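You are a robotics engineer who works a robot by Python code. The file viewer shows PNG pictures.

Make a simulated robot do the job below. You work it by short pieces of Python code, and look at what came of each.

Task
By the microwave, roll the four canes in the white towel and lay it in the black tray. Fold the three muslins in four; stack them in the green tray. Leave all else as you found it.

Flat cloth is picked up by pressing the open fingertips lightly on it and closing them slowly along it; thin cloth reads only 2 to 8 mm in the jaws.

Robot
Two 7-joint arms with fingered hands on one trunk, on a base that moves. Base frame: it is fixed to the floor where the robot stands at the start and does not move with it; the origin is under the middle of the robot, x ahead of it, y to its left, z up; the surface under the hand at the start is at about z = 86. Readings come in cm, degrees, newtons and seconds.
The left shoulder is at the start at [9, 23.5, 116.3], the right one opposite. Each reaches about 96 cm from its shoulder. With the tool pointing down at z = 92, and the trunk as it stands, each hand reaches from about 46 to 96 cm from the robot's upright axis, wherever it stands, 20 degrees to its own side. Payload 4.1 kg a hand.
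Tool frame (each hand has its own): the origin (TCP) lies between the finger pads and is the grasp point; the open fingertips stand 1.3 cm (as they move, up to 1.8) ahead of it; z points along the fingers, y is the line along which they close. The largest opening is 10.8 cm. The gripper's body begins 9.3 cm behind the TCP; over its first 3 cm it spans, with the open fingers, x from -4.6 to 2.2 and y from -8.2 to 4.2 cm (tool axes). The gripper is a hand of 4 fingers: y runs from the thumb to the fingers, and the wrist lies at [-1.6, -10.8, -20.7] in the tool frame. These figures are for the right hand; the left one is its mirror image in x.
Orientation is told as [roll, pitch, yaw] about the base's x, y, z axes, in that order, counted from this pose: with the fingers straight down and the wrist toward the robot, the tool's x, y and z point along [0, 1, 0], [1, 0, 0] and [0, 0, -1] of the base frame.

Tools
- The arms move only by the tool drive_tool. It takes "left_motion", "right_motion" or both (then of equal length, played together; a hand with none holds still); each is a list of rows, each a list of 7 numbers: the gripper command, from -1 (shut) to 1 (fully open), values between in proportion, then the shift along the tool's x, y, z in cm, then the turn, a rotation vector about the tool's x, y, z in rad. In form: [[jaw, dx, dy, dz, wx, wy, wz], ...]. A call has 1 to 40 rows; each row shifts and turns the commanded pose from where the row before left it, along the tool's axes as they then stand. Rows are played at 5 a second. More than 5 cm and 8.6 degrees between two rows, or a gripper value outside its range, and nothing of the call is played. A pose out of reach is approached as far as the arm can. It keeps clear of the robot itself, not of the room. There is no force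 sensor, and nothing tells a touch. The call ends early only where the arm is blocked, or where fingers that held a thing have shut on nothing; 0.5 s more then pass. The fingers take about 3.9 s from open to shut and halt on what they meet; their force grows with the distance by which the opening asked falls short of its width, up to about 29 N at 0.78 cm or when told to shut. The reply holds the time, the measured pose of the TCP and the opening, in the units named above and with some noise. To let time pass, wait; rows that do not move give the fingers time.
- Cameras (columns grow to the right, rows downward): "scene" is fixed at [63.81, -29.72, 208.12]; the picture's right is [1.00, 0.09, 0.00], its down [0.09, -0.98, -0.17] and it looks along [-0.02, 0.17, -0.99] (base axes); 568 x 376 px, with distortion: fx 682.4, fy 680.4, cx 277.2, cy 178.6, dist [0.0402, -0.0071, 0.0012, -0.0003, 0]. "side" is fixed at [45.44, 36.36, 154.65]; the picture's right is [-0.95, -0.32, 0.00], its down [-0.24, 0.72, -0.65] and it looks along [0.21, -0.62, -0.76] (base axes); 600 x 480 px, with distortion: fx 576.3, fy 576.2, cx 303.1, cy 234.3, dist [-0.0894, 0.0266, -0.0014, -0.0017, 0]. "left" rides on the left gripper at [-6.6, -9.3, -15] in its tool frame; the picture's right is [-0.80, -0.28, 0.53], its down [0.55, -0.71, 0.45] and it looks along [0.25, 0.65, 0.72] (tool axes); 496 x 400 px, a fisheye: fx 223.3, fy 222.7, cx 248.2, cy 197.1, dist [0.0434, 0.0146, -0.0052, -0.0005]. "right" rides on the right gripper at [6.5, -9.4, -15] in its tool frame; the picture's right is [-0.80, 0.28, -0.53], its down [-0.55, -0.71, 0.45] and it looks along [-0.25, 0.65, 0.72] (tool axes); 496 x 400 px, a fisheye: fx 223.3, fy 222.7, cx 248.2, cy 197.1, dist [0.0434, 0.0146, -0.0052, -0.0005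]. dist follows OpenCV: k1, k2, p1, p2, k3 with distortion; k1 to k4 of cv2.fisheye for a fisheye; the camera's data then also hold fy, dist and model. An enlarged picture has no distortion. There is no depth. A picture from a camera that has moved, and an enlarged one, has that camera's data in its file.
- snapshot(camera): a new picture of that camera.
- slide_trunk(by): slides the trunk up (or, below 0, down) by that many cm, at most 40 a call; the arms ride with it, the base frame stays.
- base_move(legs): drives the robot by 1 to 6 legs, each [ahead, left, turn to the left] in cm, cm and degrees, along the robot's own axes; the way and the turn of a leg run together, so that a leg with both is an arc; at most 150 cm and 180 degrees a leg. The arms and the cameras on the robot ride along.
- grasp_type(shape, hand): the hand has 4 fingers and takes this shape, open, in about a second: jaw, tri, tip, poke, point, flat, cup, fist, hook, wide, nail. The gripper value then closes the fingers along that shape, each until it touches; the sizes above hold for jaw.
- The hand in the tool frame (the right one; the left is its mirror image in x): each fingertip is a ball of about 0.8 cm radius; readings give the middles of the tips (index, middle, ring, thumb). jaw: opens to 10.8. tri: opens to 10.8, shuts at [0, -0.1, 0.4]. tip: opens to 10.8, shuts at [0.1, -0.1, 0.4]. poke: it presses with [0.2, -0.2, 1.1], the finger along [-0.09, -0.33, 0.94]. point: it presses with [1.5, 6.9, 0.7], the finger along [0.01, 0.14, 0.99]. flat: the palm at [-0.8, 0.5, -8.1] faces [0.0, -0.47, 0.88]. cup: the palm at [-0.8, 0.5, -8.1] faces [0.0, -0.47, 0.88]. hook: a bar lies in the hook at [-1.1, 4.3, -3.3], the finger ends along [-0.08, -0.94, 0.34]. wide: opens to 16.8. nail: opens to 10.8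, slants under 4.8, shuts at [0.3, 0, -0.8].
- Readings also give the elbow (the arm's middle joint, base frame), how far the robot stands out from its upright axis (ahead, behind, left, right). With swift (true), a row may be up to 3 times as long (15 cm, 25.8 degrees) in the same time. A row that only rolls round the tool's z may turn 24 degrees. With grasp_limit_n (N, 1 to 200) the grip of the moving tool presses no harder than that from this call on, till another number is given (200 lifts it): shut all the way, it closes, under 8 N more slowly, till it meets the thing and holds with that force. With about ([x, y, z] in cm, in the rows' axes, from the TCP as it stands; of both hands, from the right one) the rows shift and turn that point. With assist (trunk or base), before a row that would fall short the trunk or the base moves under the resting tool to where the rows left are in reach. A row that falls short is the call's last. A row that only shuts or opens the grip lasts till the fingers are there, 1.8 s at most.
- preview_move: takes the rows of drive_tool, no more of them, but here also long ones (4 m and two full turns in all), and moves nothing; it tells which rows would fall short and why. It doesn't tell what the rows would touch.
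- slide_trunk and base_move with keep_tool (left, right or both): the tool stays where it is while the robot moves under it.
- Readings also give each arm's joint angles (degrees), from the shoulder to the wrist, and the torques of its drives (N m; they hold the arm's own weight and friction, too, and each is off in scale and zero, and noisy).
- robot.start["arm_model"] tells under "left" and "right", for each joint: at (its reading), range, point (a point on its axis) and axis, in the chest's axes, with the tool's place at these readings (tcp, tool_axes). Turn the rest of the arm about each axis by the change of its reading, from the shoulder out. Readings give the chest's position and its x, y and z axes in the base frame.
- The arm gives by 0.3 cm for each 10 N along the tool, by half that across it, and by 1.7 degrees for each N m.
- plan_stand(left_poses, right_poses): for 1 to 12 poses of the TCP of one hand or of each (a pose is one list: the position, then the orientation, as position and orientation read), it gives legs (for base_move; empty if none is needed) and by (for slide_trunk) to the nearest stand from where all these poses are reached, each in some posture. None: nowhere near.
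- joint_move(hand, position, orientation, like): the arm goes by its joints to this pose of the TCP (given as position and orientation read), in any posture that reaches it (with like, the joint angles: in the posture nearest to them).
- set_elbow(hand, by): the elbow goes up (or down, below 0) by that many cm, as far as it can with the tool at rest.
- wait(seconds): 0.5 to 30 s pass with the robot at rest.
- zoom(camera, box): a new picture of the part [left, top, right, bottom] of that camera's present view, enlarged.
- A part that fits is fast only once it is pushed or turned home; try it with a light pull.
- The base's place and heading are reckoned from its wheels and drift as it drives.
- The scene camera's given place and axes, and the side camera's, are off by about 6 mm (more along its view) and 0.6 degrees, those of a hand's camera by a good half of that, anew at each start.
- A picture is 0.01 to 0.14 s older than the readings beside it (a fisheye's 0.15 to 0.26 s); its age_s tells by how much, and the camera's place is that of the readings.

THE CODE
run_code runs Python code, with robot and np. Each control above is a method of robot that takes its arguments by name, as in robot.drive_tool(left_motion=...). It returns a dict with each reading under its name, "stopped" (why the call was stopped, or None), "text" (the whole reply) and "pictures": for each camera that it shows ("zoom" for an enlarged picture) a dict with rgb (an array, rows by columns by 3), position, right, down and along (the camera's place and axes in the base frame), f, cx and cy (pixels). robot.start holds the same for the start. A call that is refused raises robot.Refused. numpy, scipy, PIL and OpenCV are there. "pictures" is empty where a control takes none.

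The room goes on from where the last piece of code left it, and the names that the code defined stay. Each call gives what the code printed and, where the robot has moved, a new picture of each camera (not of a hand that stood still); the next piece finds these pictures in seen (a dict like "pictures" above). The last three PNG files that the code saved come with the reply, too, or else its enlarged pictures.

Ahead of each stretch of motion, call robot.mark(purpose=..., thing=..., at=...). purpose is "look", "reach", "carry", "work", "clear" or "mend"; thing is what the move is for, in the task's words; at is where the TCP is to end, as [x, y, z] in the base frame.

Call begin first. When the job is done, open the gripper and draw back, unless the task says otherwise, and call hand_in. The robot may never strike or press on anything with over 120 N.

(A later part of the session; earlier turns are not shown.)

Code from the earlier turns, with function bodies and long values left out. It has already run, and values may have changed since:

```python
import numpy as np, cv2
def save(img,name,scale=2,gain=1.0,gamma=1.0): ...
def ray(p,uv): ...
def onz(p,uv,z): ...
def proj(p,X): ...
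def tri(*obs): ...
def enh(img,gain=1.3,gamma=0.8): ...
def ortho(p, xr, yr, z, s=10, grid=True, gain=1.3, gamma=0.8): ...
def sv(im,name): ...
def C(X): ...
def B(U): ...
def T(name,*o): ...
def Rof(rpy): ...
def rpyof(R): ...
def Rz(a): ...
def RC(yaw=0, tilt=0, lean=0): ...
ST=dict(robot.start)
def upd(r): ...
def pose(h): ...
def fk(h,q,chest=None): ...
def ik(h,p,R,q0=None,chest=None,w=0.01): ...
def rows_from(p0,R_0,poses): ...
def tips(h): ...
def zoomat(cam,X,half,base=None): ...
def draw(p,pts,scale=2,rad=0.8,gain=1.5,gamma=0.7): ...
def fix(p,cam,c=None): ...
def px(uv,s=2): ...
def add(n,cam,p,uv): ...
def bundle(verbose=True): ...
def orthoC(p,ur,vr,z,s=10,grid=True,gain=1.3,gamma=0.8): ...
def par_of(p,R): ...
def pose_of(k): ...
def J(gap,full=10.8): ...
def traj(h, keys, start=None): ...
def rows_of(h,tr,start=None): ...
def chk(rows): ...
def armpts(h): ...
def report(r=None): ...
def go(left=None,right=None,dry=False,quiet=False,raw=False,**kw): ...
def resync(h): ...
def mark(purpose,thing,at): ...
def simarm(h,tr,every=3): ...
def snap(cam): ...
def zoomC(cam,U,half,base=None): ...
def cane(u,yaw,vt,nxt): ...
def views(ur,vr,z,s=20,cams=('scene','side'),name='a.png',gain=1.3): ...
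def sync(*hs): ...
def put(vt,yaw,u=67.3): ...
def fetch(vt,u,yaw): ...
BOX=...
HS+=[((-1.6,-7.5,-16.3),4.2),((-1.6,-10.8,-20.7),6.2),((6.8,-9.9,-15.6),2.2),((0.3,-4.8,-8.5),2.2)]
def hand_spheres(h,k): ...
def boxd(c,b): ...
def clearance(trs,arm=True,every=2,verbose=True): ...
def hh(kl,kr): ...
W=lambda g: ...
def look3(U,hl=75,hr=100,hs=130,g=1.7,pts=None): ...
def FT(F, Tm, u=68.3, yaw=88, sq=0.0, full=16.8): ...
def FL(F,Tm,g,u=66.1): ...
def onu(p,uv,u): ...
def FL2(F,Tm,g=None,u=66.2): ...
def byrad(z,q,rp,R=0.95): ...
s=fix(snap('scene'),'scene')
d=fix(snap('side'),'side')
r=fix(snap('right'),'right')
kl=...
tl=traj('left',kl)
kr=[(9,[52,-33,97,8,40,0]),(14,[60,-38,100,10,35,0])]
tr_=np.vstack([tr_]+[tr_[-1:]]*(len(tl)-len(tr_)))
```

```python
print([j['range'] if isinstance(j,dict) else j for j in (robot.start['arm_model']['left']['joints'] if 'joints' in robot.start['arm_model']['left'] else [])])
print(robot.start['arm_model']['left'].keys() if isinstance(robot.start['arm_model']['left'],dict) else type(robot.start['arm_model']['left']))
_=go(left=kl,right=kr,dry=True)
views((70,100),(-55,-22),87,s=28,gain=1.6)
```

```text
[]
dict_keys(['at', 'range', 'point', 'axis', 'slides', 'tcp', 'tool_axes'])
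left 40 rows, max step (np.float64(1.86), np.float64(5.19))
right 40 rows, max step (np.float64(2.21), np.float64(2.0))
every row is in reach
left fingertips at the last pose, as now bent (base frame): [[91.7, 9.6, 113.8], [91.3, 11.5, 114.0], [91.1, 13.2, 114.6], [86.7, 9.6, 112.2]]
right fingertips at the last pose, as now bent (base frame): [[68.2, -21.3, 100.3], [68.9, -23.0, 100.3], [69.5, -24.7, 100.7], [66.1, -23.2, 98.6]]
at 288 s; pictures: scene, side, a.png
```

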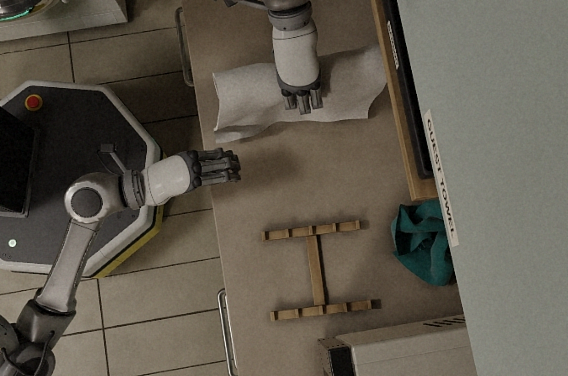

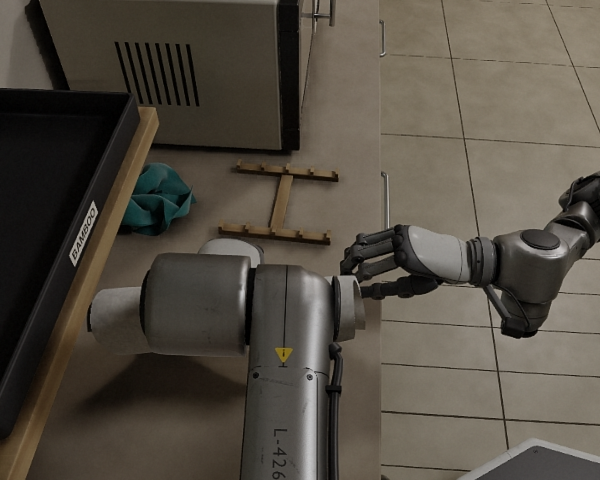

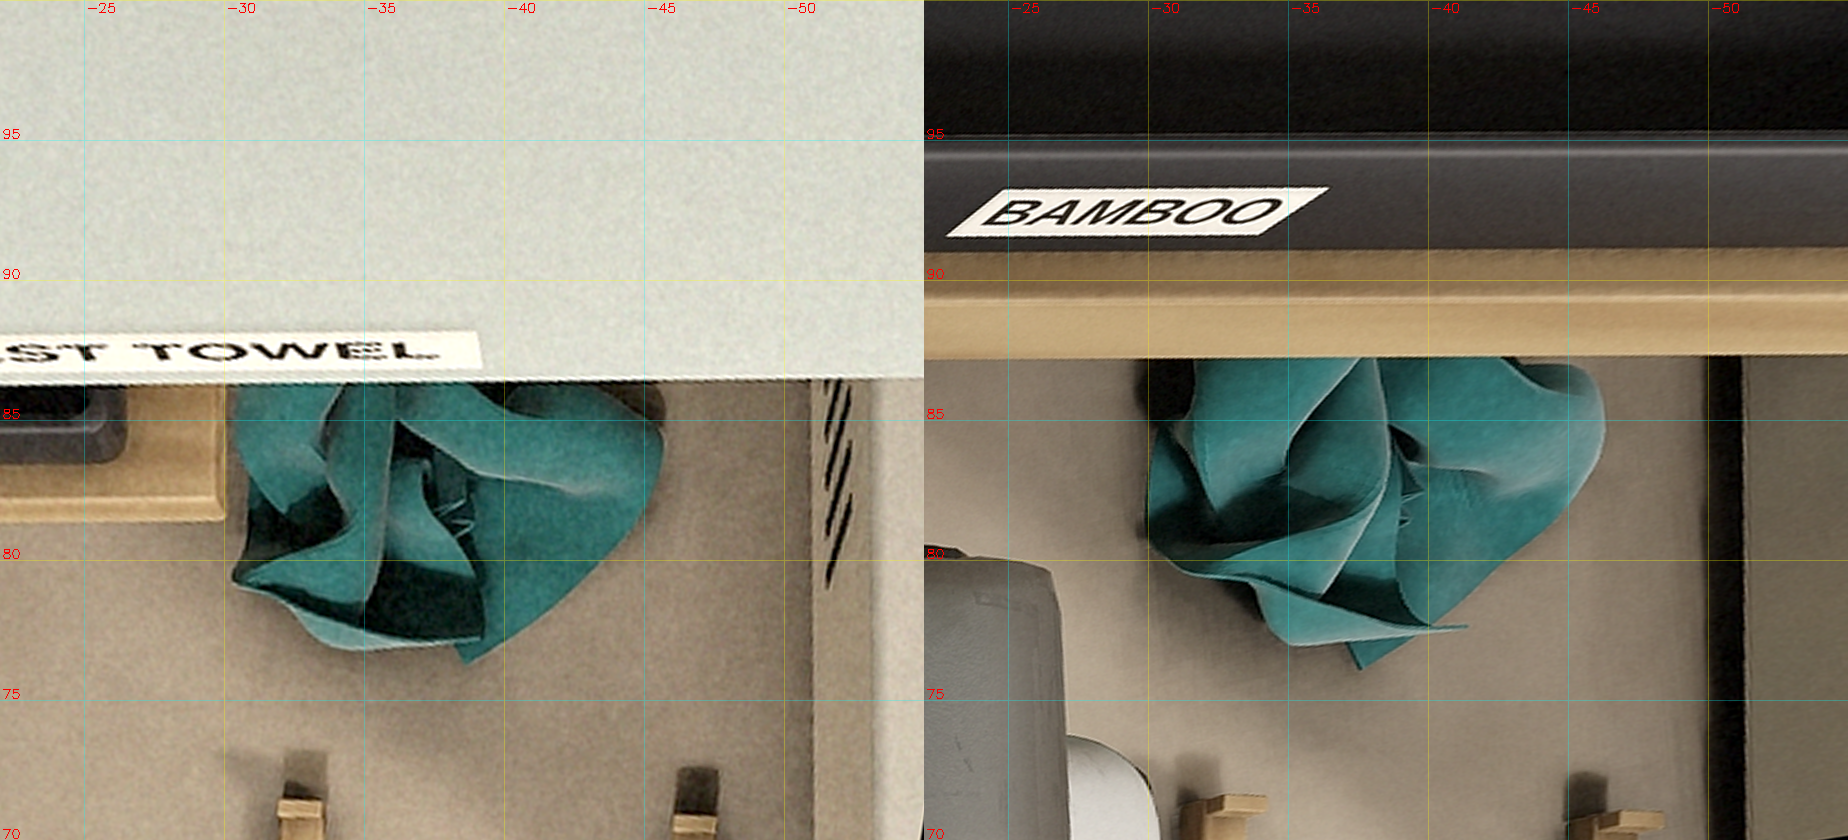

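```python
mark('carry','white towel with the four canes',[69,-11.5,117.8])
kl=[(9,[61,-10,101.5,-57,6,6]),(9,[62,-11,110,-17,14,6]),(9,[69,-11.5,117.8,0,22,6])]
kr=[(9,[52,-33,97,5,42,0,J(3)]),(14,[62,-38,99,0,35,0,J(5)])]
try:
    go(left=kl,right=kr,grasp_limit_n=14)
except Exception as e: print(e)
print(ST['left_fingertips'])
s=fix(snap('scene'),'scene'); d=fix(snap('side'),'side'); r=fix(snap('right'),'right'); l=fix(snap('left'),'left')
sv(draw(d,[],gain=1.3,gamma=0.7),'b.png')
sv(np.hstack([draw(r,[],gain=1.3),draw(l,[],gain=1.3)]),'c.png')
```

```text
t 294.4 wall 62.4 stopped None
left [ 69.1 -11.5 117.8  -0.2  22.2   6.1] err [ 0.06 -0.02  0.   -0.2   0.2   0.1 ] gap 3.0 elbow [ 51.  22. 129.] q [100.9, 42.0, -75.8, 109.6, 48.8, -103.1, 95.2]
right [ 62.  -38.1  98.8  -0.1  35.4   0.2] err [ 0.   -0.06 -0.21 -0.1   0.4   0.2 ] gap 4.99 elbow [ 14. -59. 102.] q [37.3, 61.0, -44.7, 122.5, 6.8, -51.3, 68.2]
[[-0.89, 1.72, 0.42], [0.99, 1.66, 0.33], [2.77, 2.1, 0.04], [0.34, -3.36, 0.29]]
at 295 s; pictures: scene, right, left, side, b.png, c.png
```

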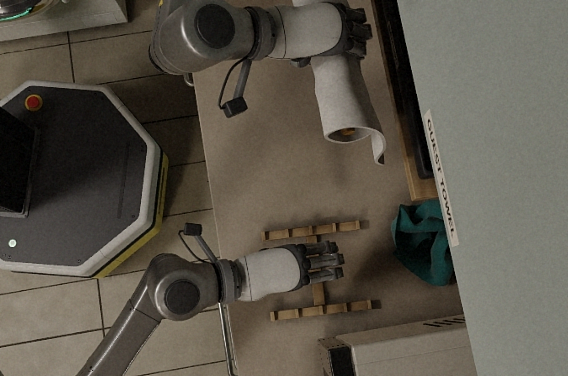

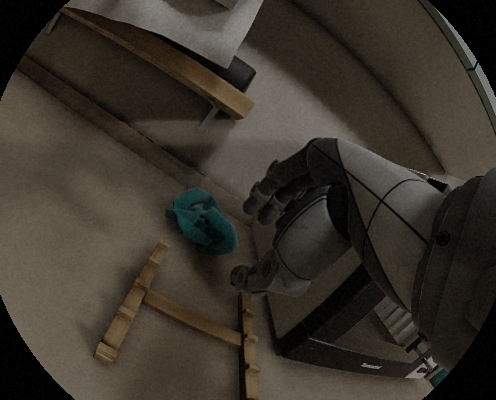

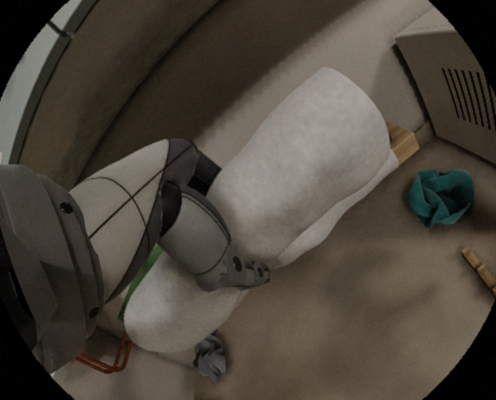

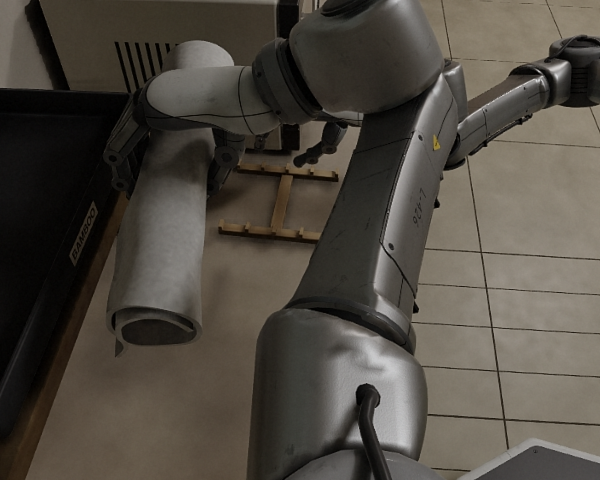

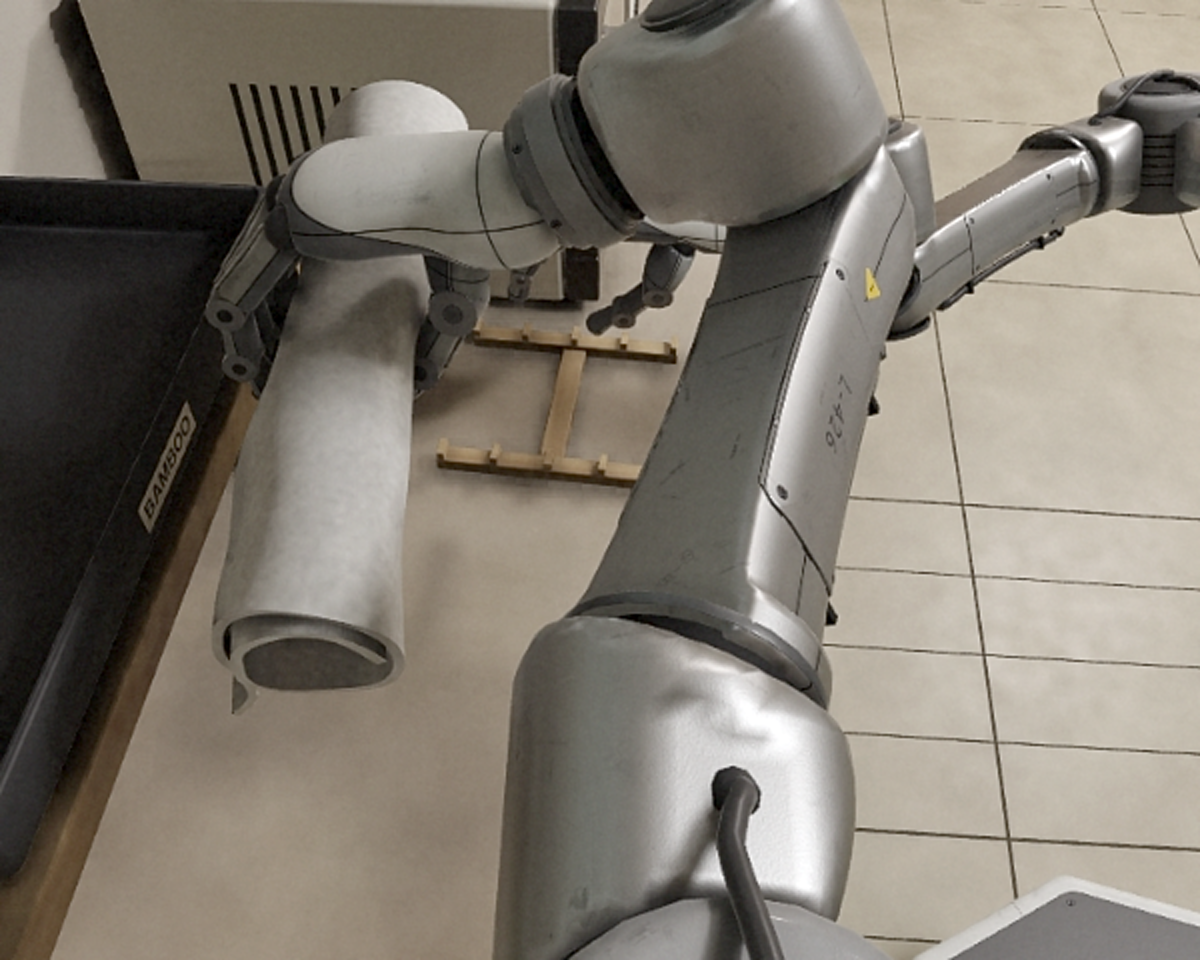

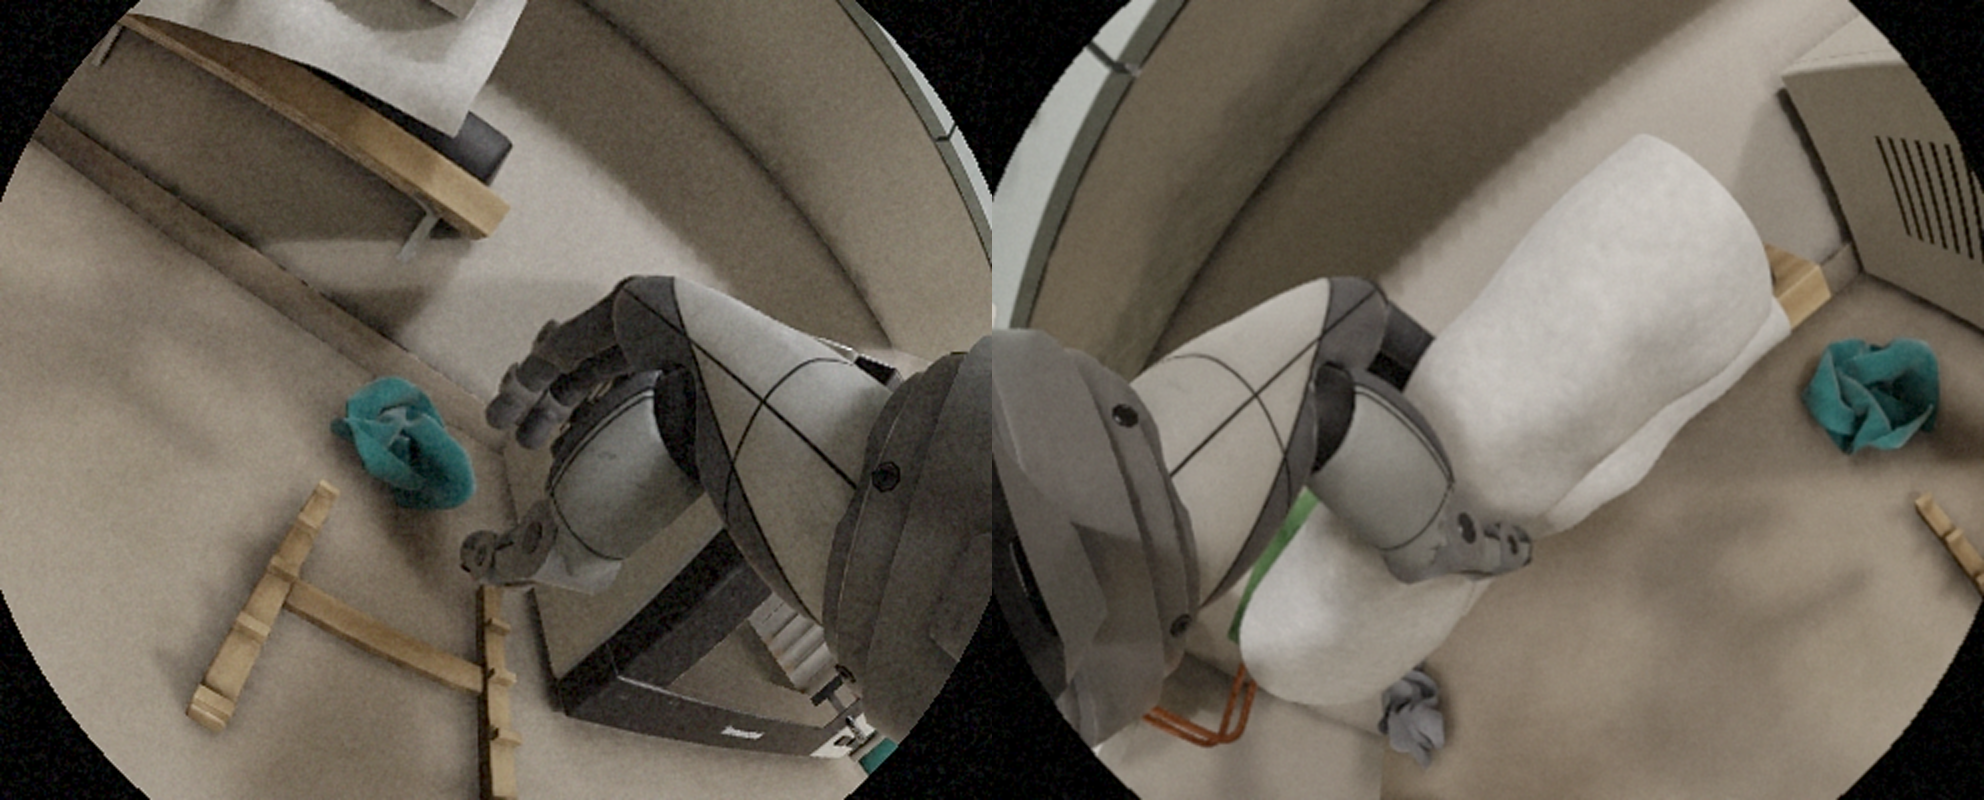

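```python
zs=zoomC('scene',[70,-20,118],80,base=s); sv(draw(zs,[],scale=2,gain=1.3),'a.png')
zd=zoomC('side',[69,4,117],70,base=d); sv(draw(zd,[],scale=2,gain=1.3),'b.png')
T('tail r',(s,[383,164]),(r,px([455,137])))
for uv in [(212,650),(405,660),(310,612),(320,698),(235,713)]:
    print(uv,[C(onz(d,px(uv),z)).round(1).tolist() for z in (108,112,116,120,124)])
print(zs['rgb'].shape)
```

```text
tail r [ 77.54  -8.74 110.88] ctr [ 73.26 -26.86 110.88] [0.11, 0.11]
(212, 650) [[[74.2, -1.6, 108.0]], [[72.4, 0.6, 112.0]], [[70.6, 2.9, 116.0]], [[68.8, 5.1, 120.0]], [[67.0, 7.4, 124.0]]]
(405, 660) [[[64.9, -2.0, 108.0]], [[63.9, 0.3, 112.0]], [[62.9, 2.6, 116.0]], [[61.8, 4.8, 120.0]], [[60.8, 7.2, 124.0]]]
(310, 612) [[[70.1, -4.2, 108.0]], [[68.6, -1.8, 112.0]], [[67.2, 0.7, 116.0]], [[65.7, 3.2, 120.0]], [[64.2, 5.7, 124.0]]]
(320, 698) [[[68.4, 0.4, 108.0]], [[67.1, 2.4, 112.0]], [[65.8, 4.5, 116.0]], [[64.5, 6.6, 120.0]], [[63.2, 8.7, 124.0]]]
(235, 713) [[[72.2, 1.5, 108.0]], [[70.5, 3.5, 112.0]], [[68.9, 5.5, 116.0]], [[67.2, 7.5, 120.0]], [[65.6, 9.5, 124.0]]]
(377, 568, 3)
at 295 s; pictures: a.png, b.png
```

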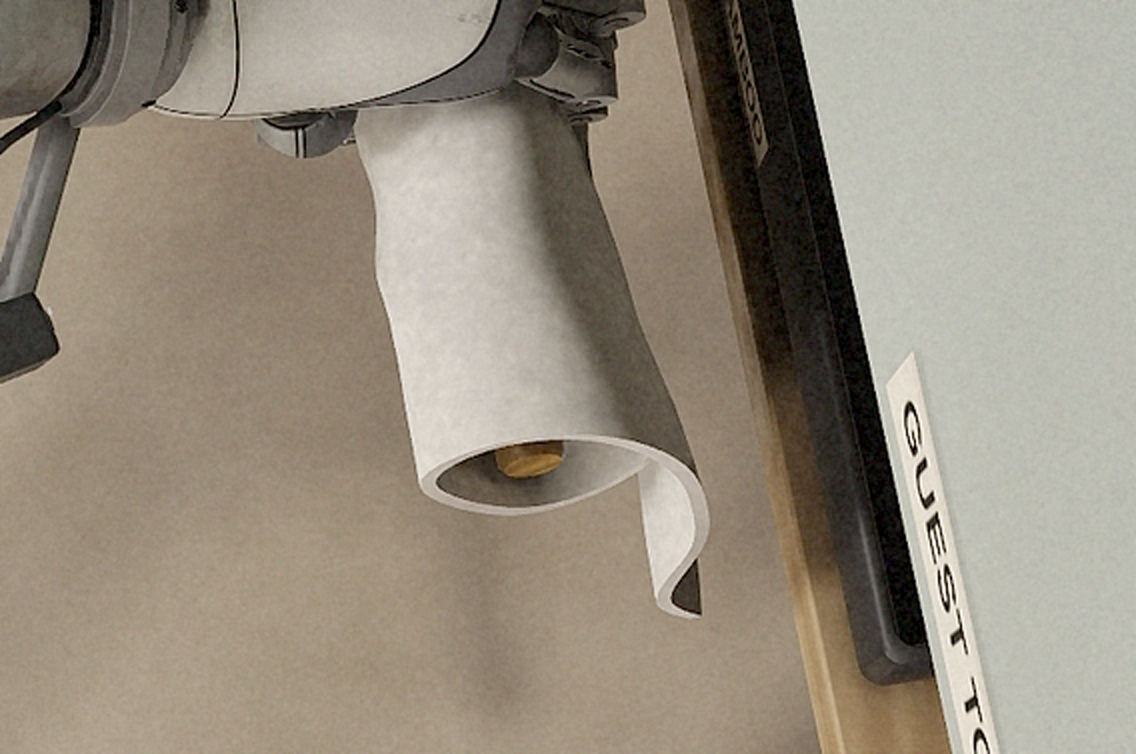

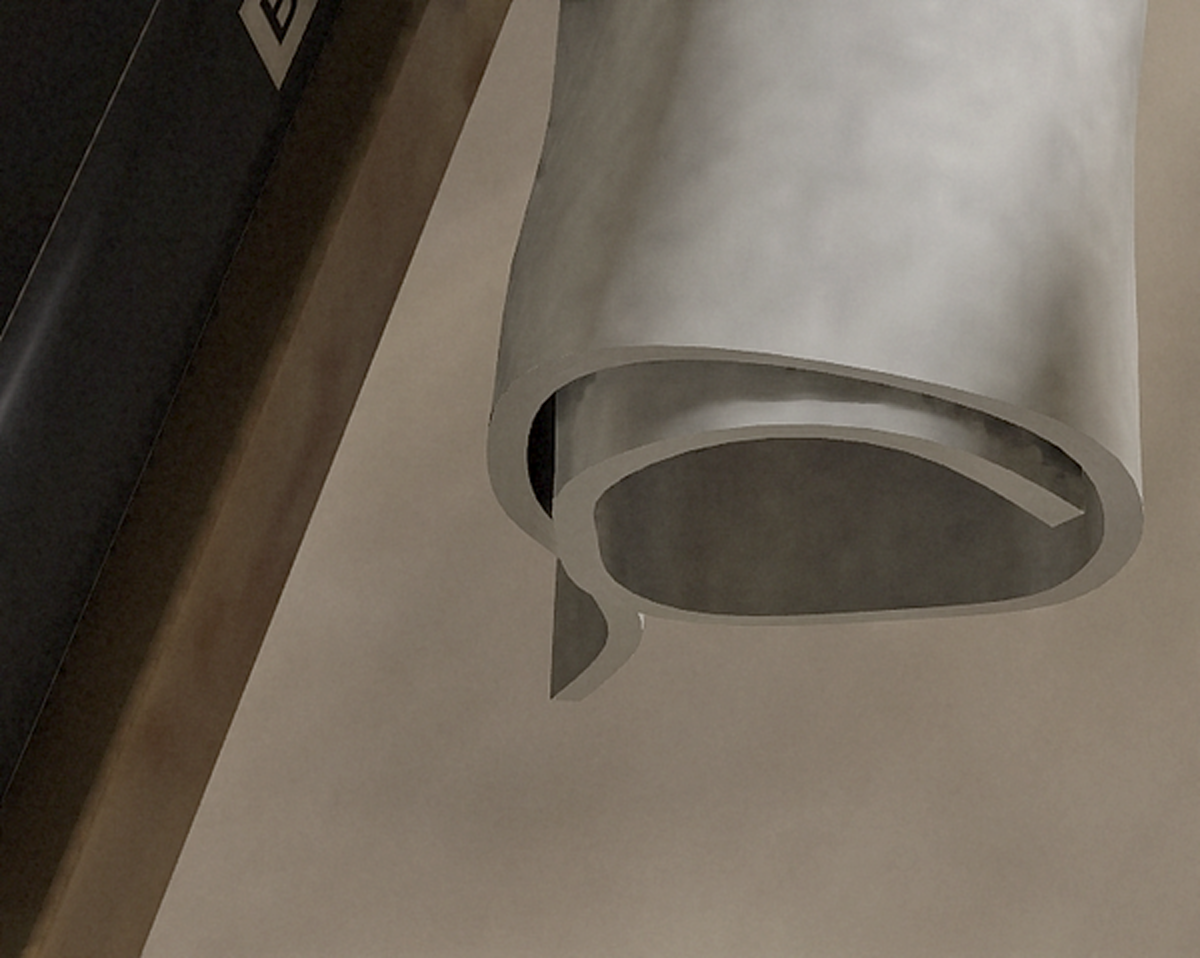

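```python
print(C(onz(zs,px([560,480]),121)),C(onz(zd,px([830,500]),119.5)))
kl=[(7,[80,-10.8,117.7,-6,23,6]),(7,[88.5,-10.8,115.2,-6,19,6]),(4,[89.5,-10.8,113.4,-6,16,6])]
tl=traj('left',kl); clearance({'left':tl},every=1)
mark('carry','white towel with the four canes',[89.5,-10.8,113.4])
try:
    go(left=kl,grasp_limit_n=14)
except Exception as e: print(e)
print(ST['left_fingertips'],C(tips('left')).round(1))
s=fix(snap('scene'),'scene'); d=fix(snap('side'),'side'); l=fix(snap('left'),'left')
sv(draw(d,[],gain=1.3,gamma=0.7),'b.png')
sv(draw(l,[],gain=1.5),'c.png')
```

```text
[[ 68.33 -24.21 121.  ]] [[ 65.33   4.78 119.5 ]]
close: {('left', 'cab'): (2.2, 12, 9)} hands (21.6, 0, (np.int64(10), np.int64(9)))
t 299.1 wall 39.8 stopped None
left [ 89.5 -10.8 113.5  -6.   16.4   6.1] err [ 0.02 -0.05  0.12 -0.    0.4   0.1 ] gap 3.0 elbow [ 52.  17. 124.] q [96.9, 33.1, -79.2, 64.3, 51.0, -70.2, 66.0]
right [ 61.9 -38.1  98.8  -0.1  35.5   0.3] err [-0.1  -0.05 -0.23 -0.1   0.5   0.3 ] gap 4.99 elbow [ 14. -59. 102.] q [37.2, 61.1, -44.7, 122.7, 6.6, -51.4, 68.2]
[[-0.96, 1.61, 0.39], [0.91, 1.65, 0.39], [2.77, 2.1, 0.04], [0.34, -3.36, 0.29]] [[ 91.1 -11.9 113.5]
 [ 91.3 -10.1 113.7]
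 [ 91.7  -8.3 114.4]
 [ 86.4 -10.2 112.3]]
at 299 s; pictures: scene, left, side, b.png, c.png
```

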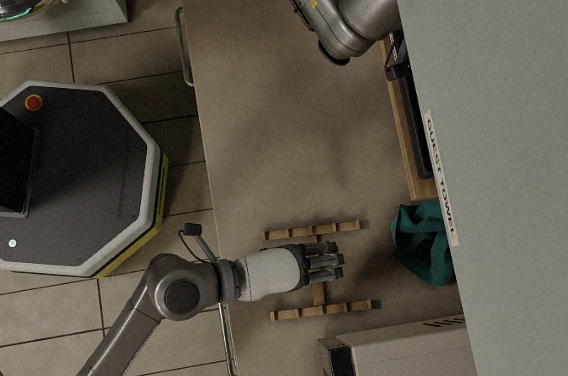

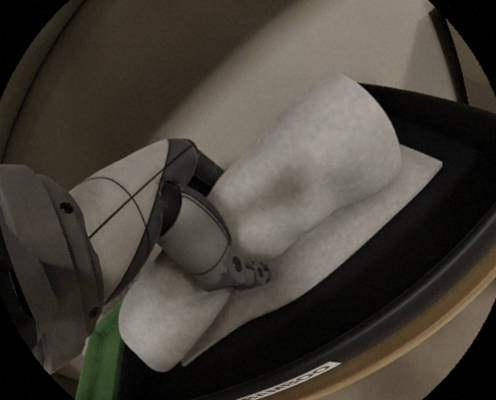

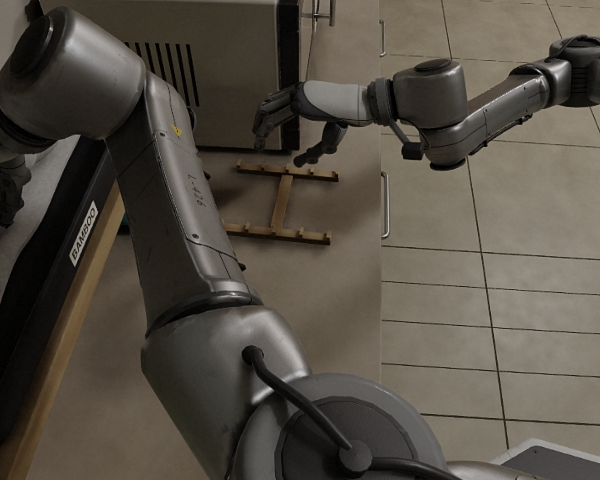

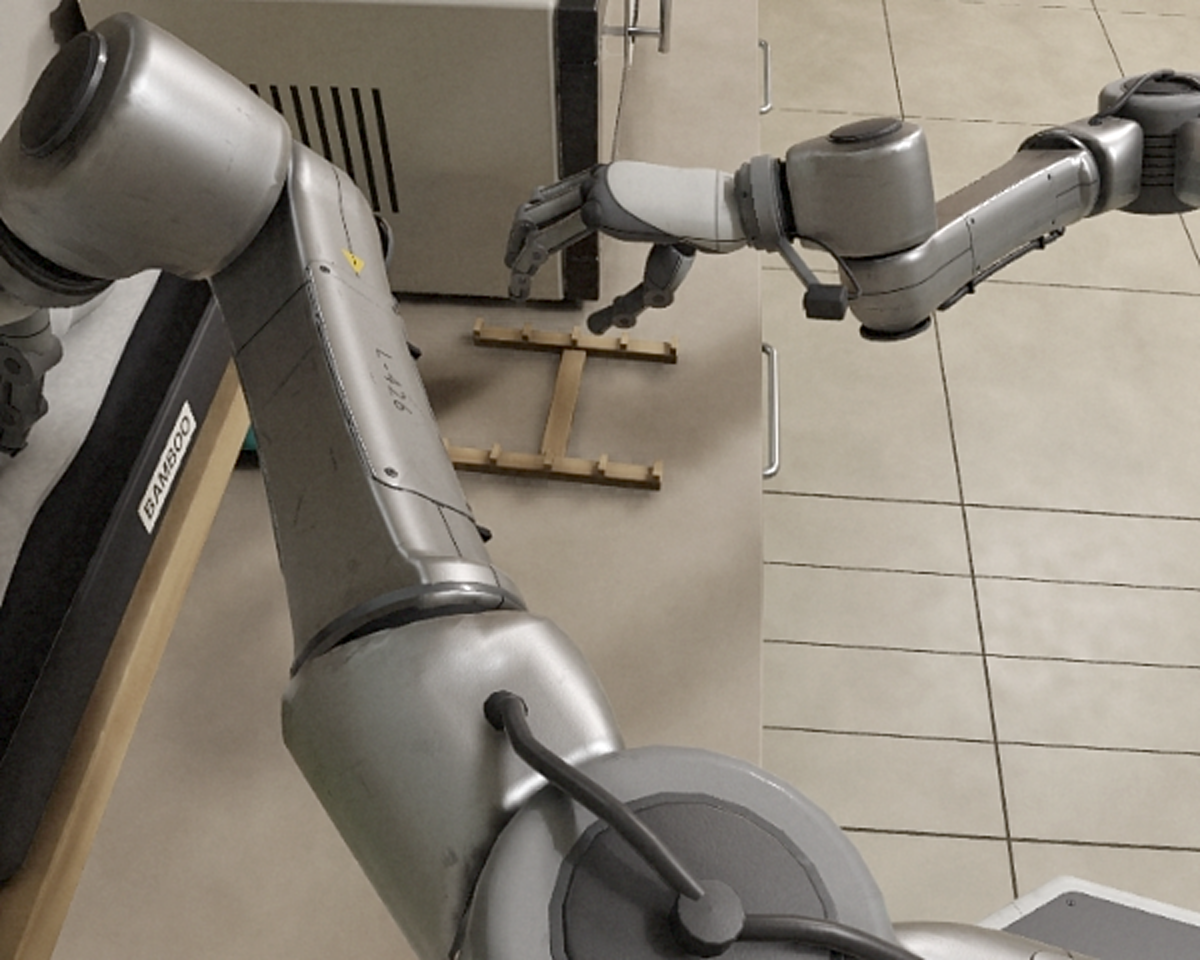

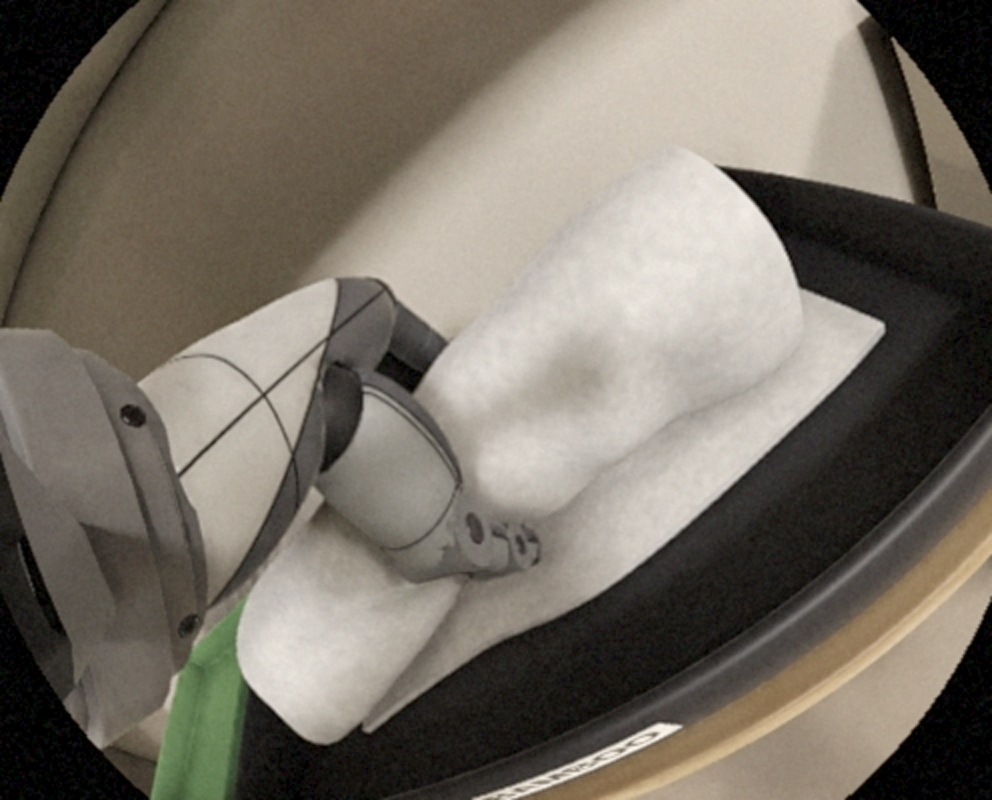

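```python
for uv in [(885,330),(760,455),(580,607),(500,640),(365,730)]: print(uv,C(onz(l,px(uv),110.9)).round(1))
for uv in [(0,600),(30,520),(85,435),(120,350)]: print('side',uv,C(onz(d,px(uv),110.9)).round(1))
print('rim',[C(onz(l,px(uv),113.7)).round(1) for uv in [(720,166),(940,210),(900,480),(700,655)]])
print('floor edge',[C(onz(l,px(uv),110.4)).round(1) for uv in [(800,235),(965,300)]])
T('tail',(l,px([580,607])),(d,px([85,435])))
print(robot.start['arm_model']['left'])
```

```text
(885, 330) [[ 84.3 -26.3 110.9]]
(760, 455) [[ 84.1 -19.6 110.9]]
(580, 607) [[ 83.5 -11.1 110.9]]
(500, 640) [[ 84.2  -7.2 110.9]]
(365, 730) [[ 83.1   2.4 110.9]]
side (0, 600) [[ 83.8  -1.6 110.9]]
side (30, 520) [[ 84.3  -6.3 110.9]]
side (85, 435) [[ 83.7 -12.  110.9]]
side (120, 350) [[ 84.2 -18.4 110.9]]
rim [array([[ 97.1, -29.8, 113.7]]), array([[ 83.9, -30. , 113.7]]), array([[ 79. , -21.2, 113.7]]), array([[ 78.7, -15. , 113.7]])]
floor edge [array([[ 92. , -29.4, 110.4]]), array([[ 82.8, -29.5, 110.4]])]
tail [ 83.5    8.61 111.59] ctr [ 83.16 -11.41 111.59] [0.06, 0.06]
{'at': [68.92, 54.09, -54.77, 129.1, 53.85, -96.66, 81.64], 'range': [[-66.0, 170.0], [-23.0, 147.0], [-147.0, 147.0], [2.0, 144.0], [-164.0, 164.0], [-115.0, 115.0], [-172.0, 172.0]], 'point': [[6.58, 16.65, 0.04], [8.6, 23.6, 1.37], [17.17, 31.17, 0.28], [39.28, 46.51, -1.77], [42.9, 36.29, 0.21], [49.04, 15.19, 8.18], [52.37, 15.19, 3.81]], 'axis': [[0.0011, -0.9556, -0.2948], [0.3564, -0.2751, 0.8929], [-0.7465, -0.6586, 0.095], [0.0331, -0.1794, -0.9832], [-0.045, 0.9825, -0.1807], [-0.7867, -0.1464, -0.5998], [-0.6064, 0.0005, 0.7952]], 'slides': [False, False, False, False, False, False, False], 'tcp': [59.98, 13.55, -12.45], 'tool_axes': [[-0.0005, 1.0, -0.001], [1.0, 0.0005, 0.0057], [0.0057, -0.001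, -1.0]]}
at 299 s; pictures: none, as the robot has not moved
```

```python
kl=[(5,[89.3,-10.8,113.6,-6,16,5,W(6.5)]),(6,[88.5,-10.8,114.1,-6,16,3,W(11)]),(2,[88.4,-10.8,114.4,-6,17,3,W(11)]),(6,[86.8,-10.8,120,-6,33,2]),(6,[76,-9,121,-8,33,0])]
tl=traj('left',kl); clearance({'left':tl},every=1)
mark('clear','white towel with the four canes',[76,-9,121])
try:
    go(left=kl,grasp_limit_n=14)
except Exception as e: print(e)
d=fix(snap('side'),'side'); l=fix(snap('left'),'left')
sv(draw(d,[],gain=1.3,gamma=0.7),'b.png')
sv(draw(l,[],gain=1.5),'c.png')
```

```text
close: {('left', 'cab'): (2.5, 13, 9)} hands (26.9, 0, (np.int64(10), np.int64(4)))
t 304.7 wall 35.9 stopped None
left [ 7.60e+01 -9.00e+00  1.21e+02 -7.80e+00  3.31e+01  1.00e-01] err [ 0.02  0.02 -0.04  0.2   0.1   0.1 ] gap 12.74 elbow [ 51.  29. 127.] q [95.6, 51.1, -75.5, 108.5, 33.9, -82.8, 89.1]
right [ 61.9 -38.   98.8  -0.1  35.4   0.3] err [-0.08 -0.05 -0.24 -0.1   0.4   0.3 ] gap 4.99 elbow [ 14. -59. 102.] q [37.2, 61.1, -44.7, 122.6, 6.7, -51.3, 68.2]
at 305 s; pictures: scene, left, side, b.png, c.png
```

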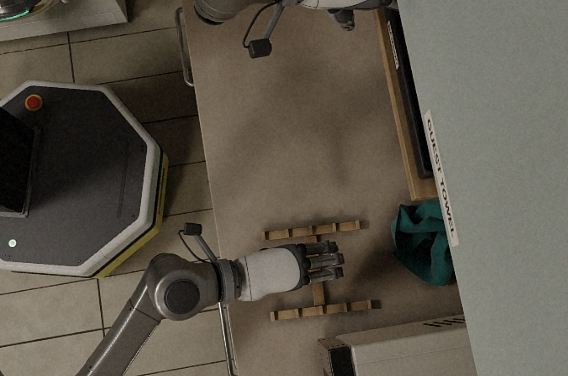

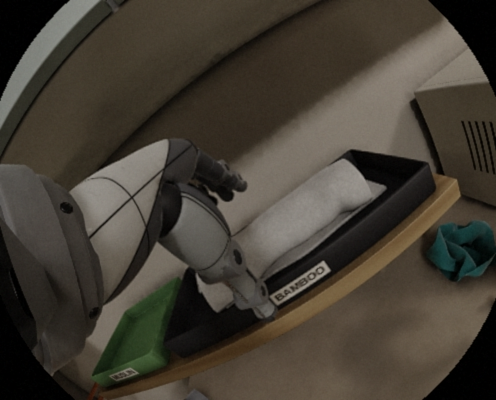

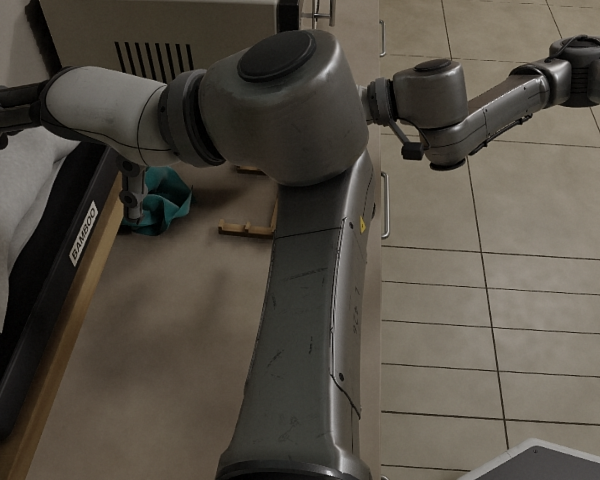

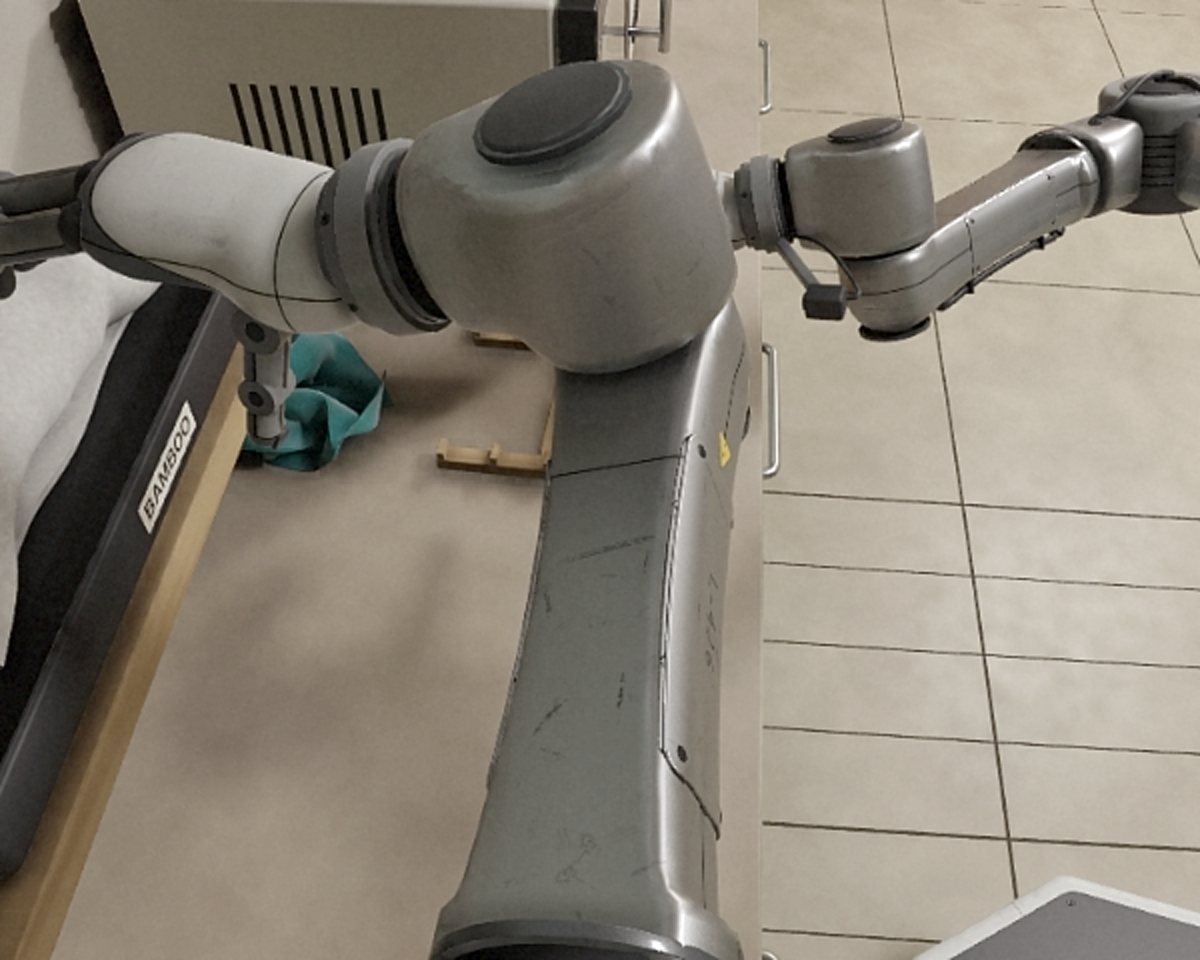

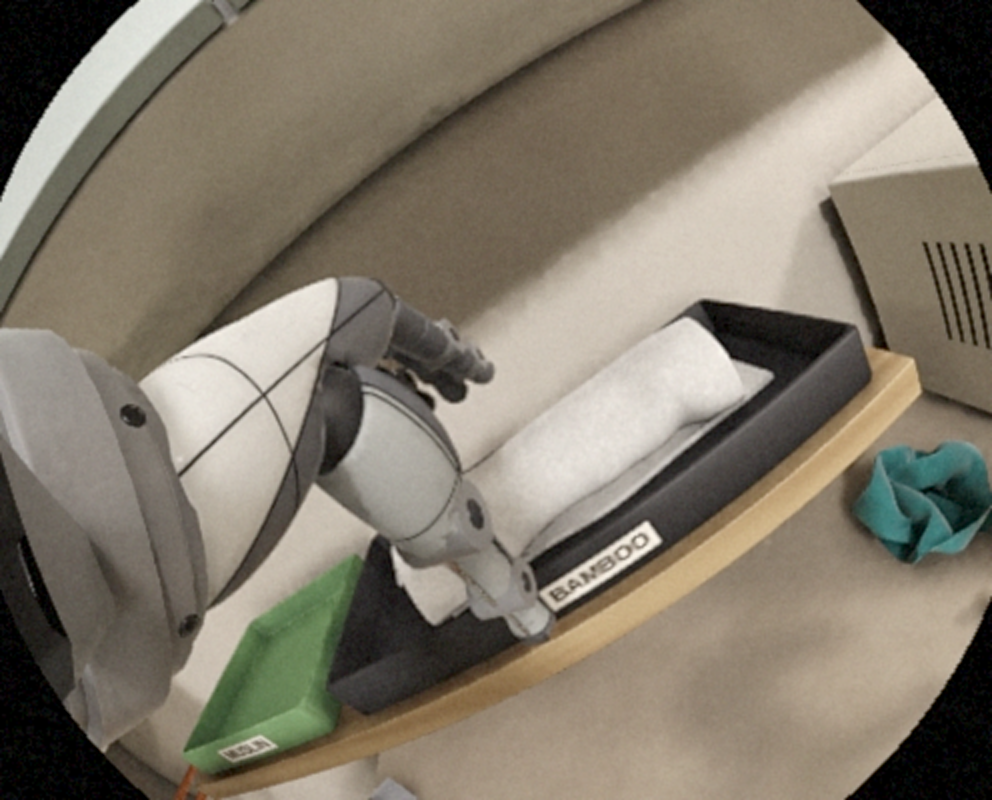

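```python
z1=zoomC('left',[88,-16,113],85); sv(draw(z1,[],gain=1.4),'a.png')
z2=zoomC('left',[86,18,112],70); sv(draw(z2,[],gain=1.4),'b.png')
zd=zoomC('side',[86,-8,112],100,base=d); sv(draw(zd,[],gain=1.5),'c.png')
for uv in [(700,300),(853,325),(330,688),(378,535)]: print('black rim',C(onz(l,px(uv),113.7)).round(1))
for uv in [(183,750),(300,712),(358,555)]: print('green rim',C(onz(l,px(uv),113.2)).round(1))
```

```text
black rim [[ 98.3 -29.6 113.7]]
black rim [[ 78.9 -30.  113.7]]
black rim [[ 78.2  10.8 113.7]]
black rim [[ 97.9  10.6 113.7]]
green rim [[ 78.8  35.2 113.2]]
green rim [[ 77.7  14.7 113.2]]
green rim [[ 97.6  14.1 113.2]]
at 309 s; pictures: a.png, b.png, c.png
```

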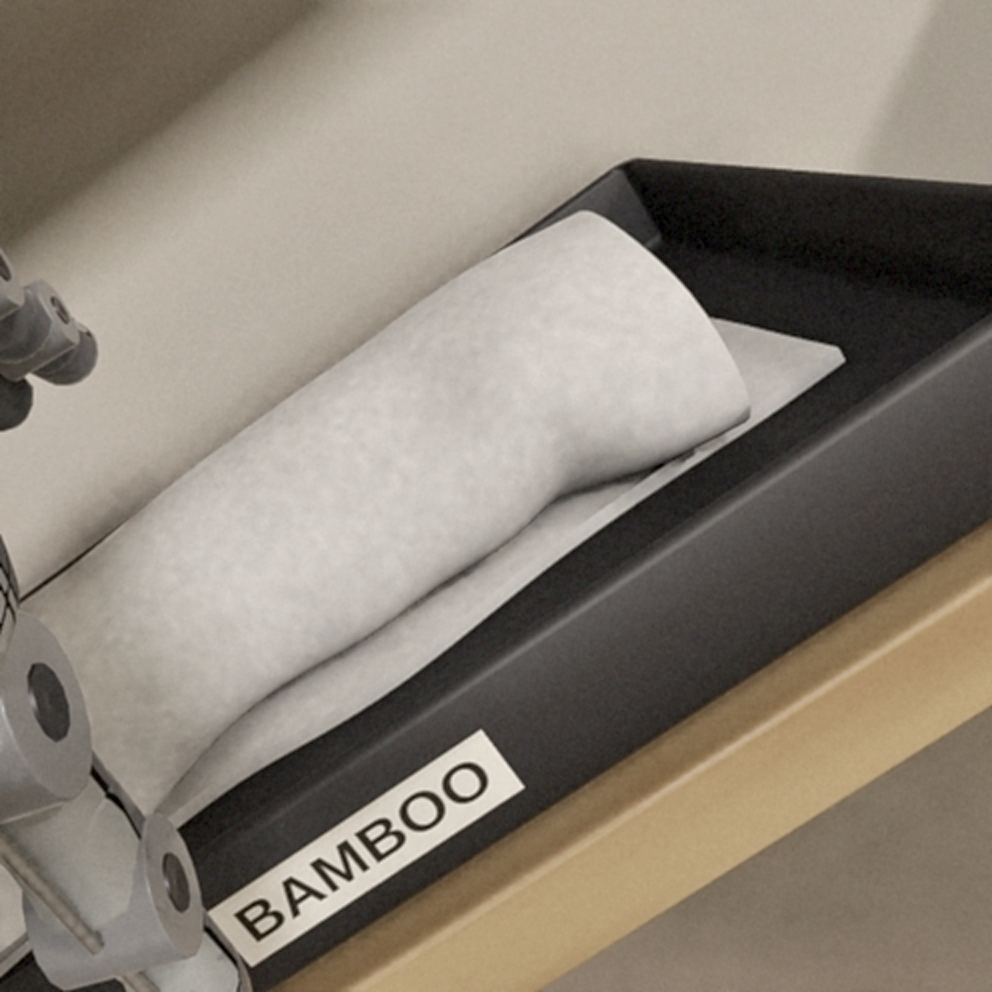

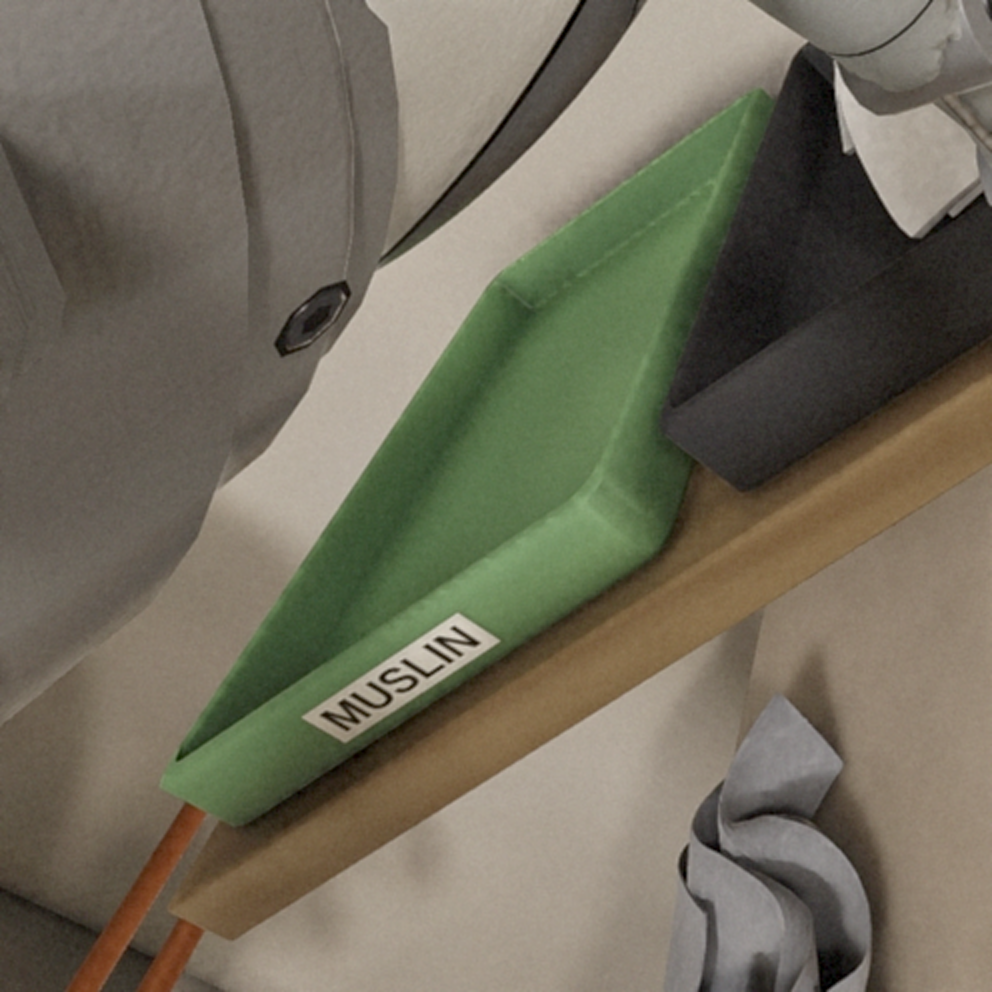

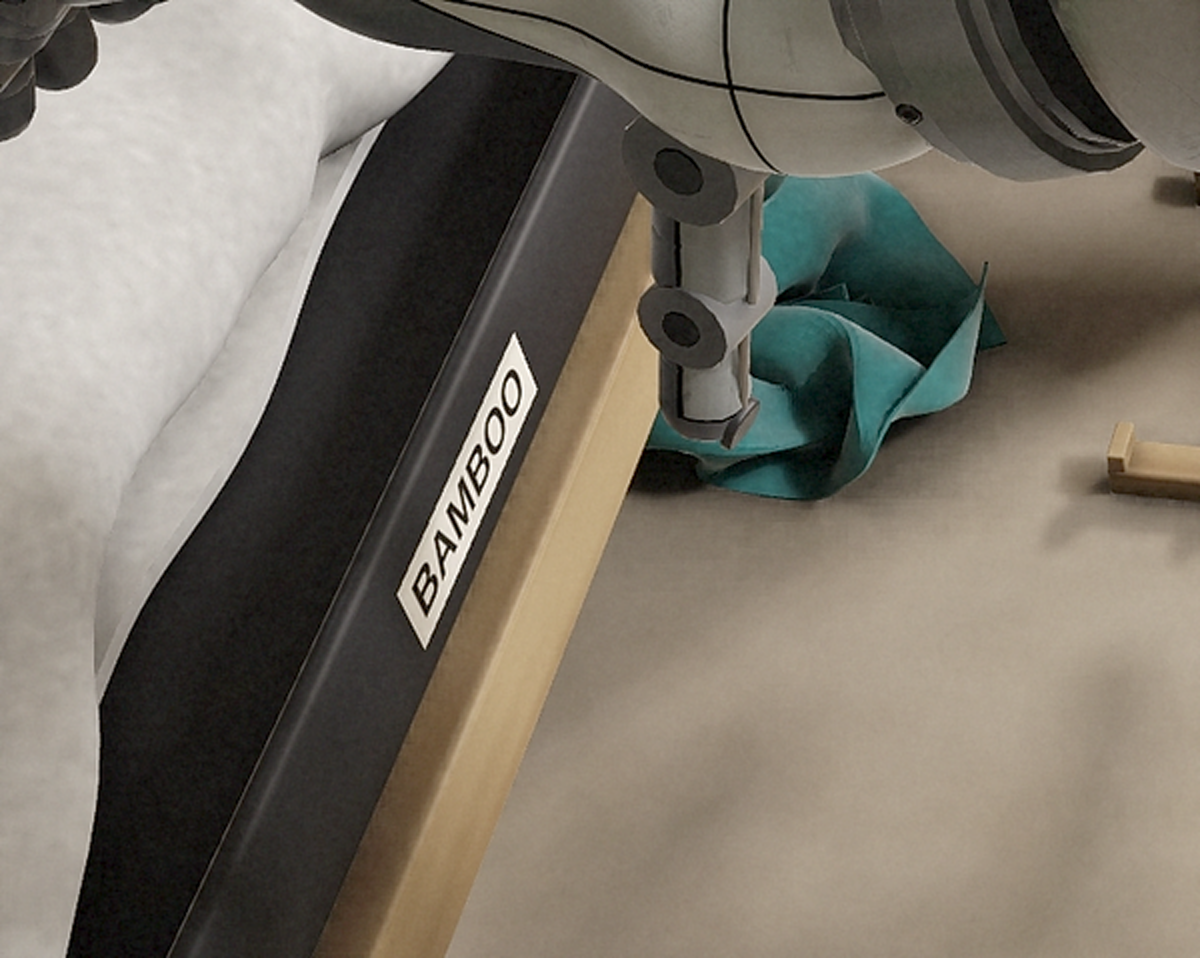

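```python
BOX['btray']=([77.8,-30.5,109.9],[98.5,11,113.9]); BOX['gtray']=([77.7,14.2,109.9],[98,35.3,113.4])
U=[79,-37,89]
zs=zoomC('scene',U,48,base=snap('scene')); zd=zoomC('side',U,50,base=snap('side')); zr=zoomC('right',U,42)
sv(draw(zs,[],gain=2.0),'a.png'); sv(draw(zd,[],gain=2.0),'b.png'); sv(draw(zr,[],gain=2.2),'c.png')
```

```text
at 311 s; pictures: a.png, b.png, c.png
```

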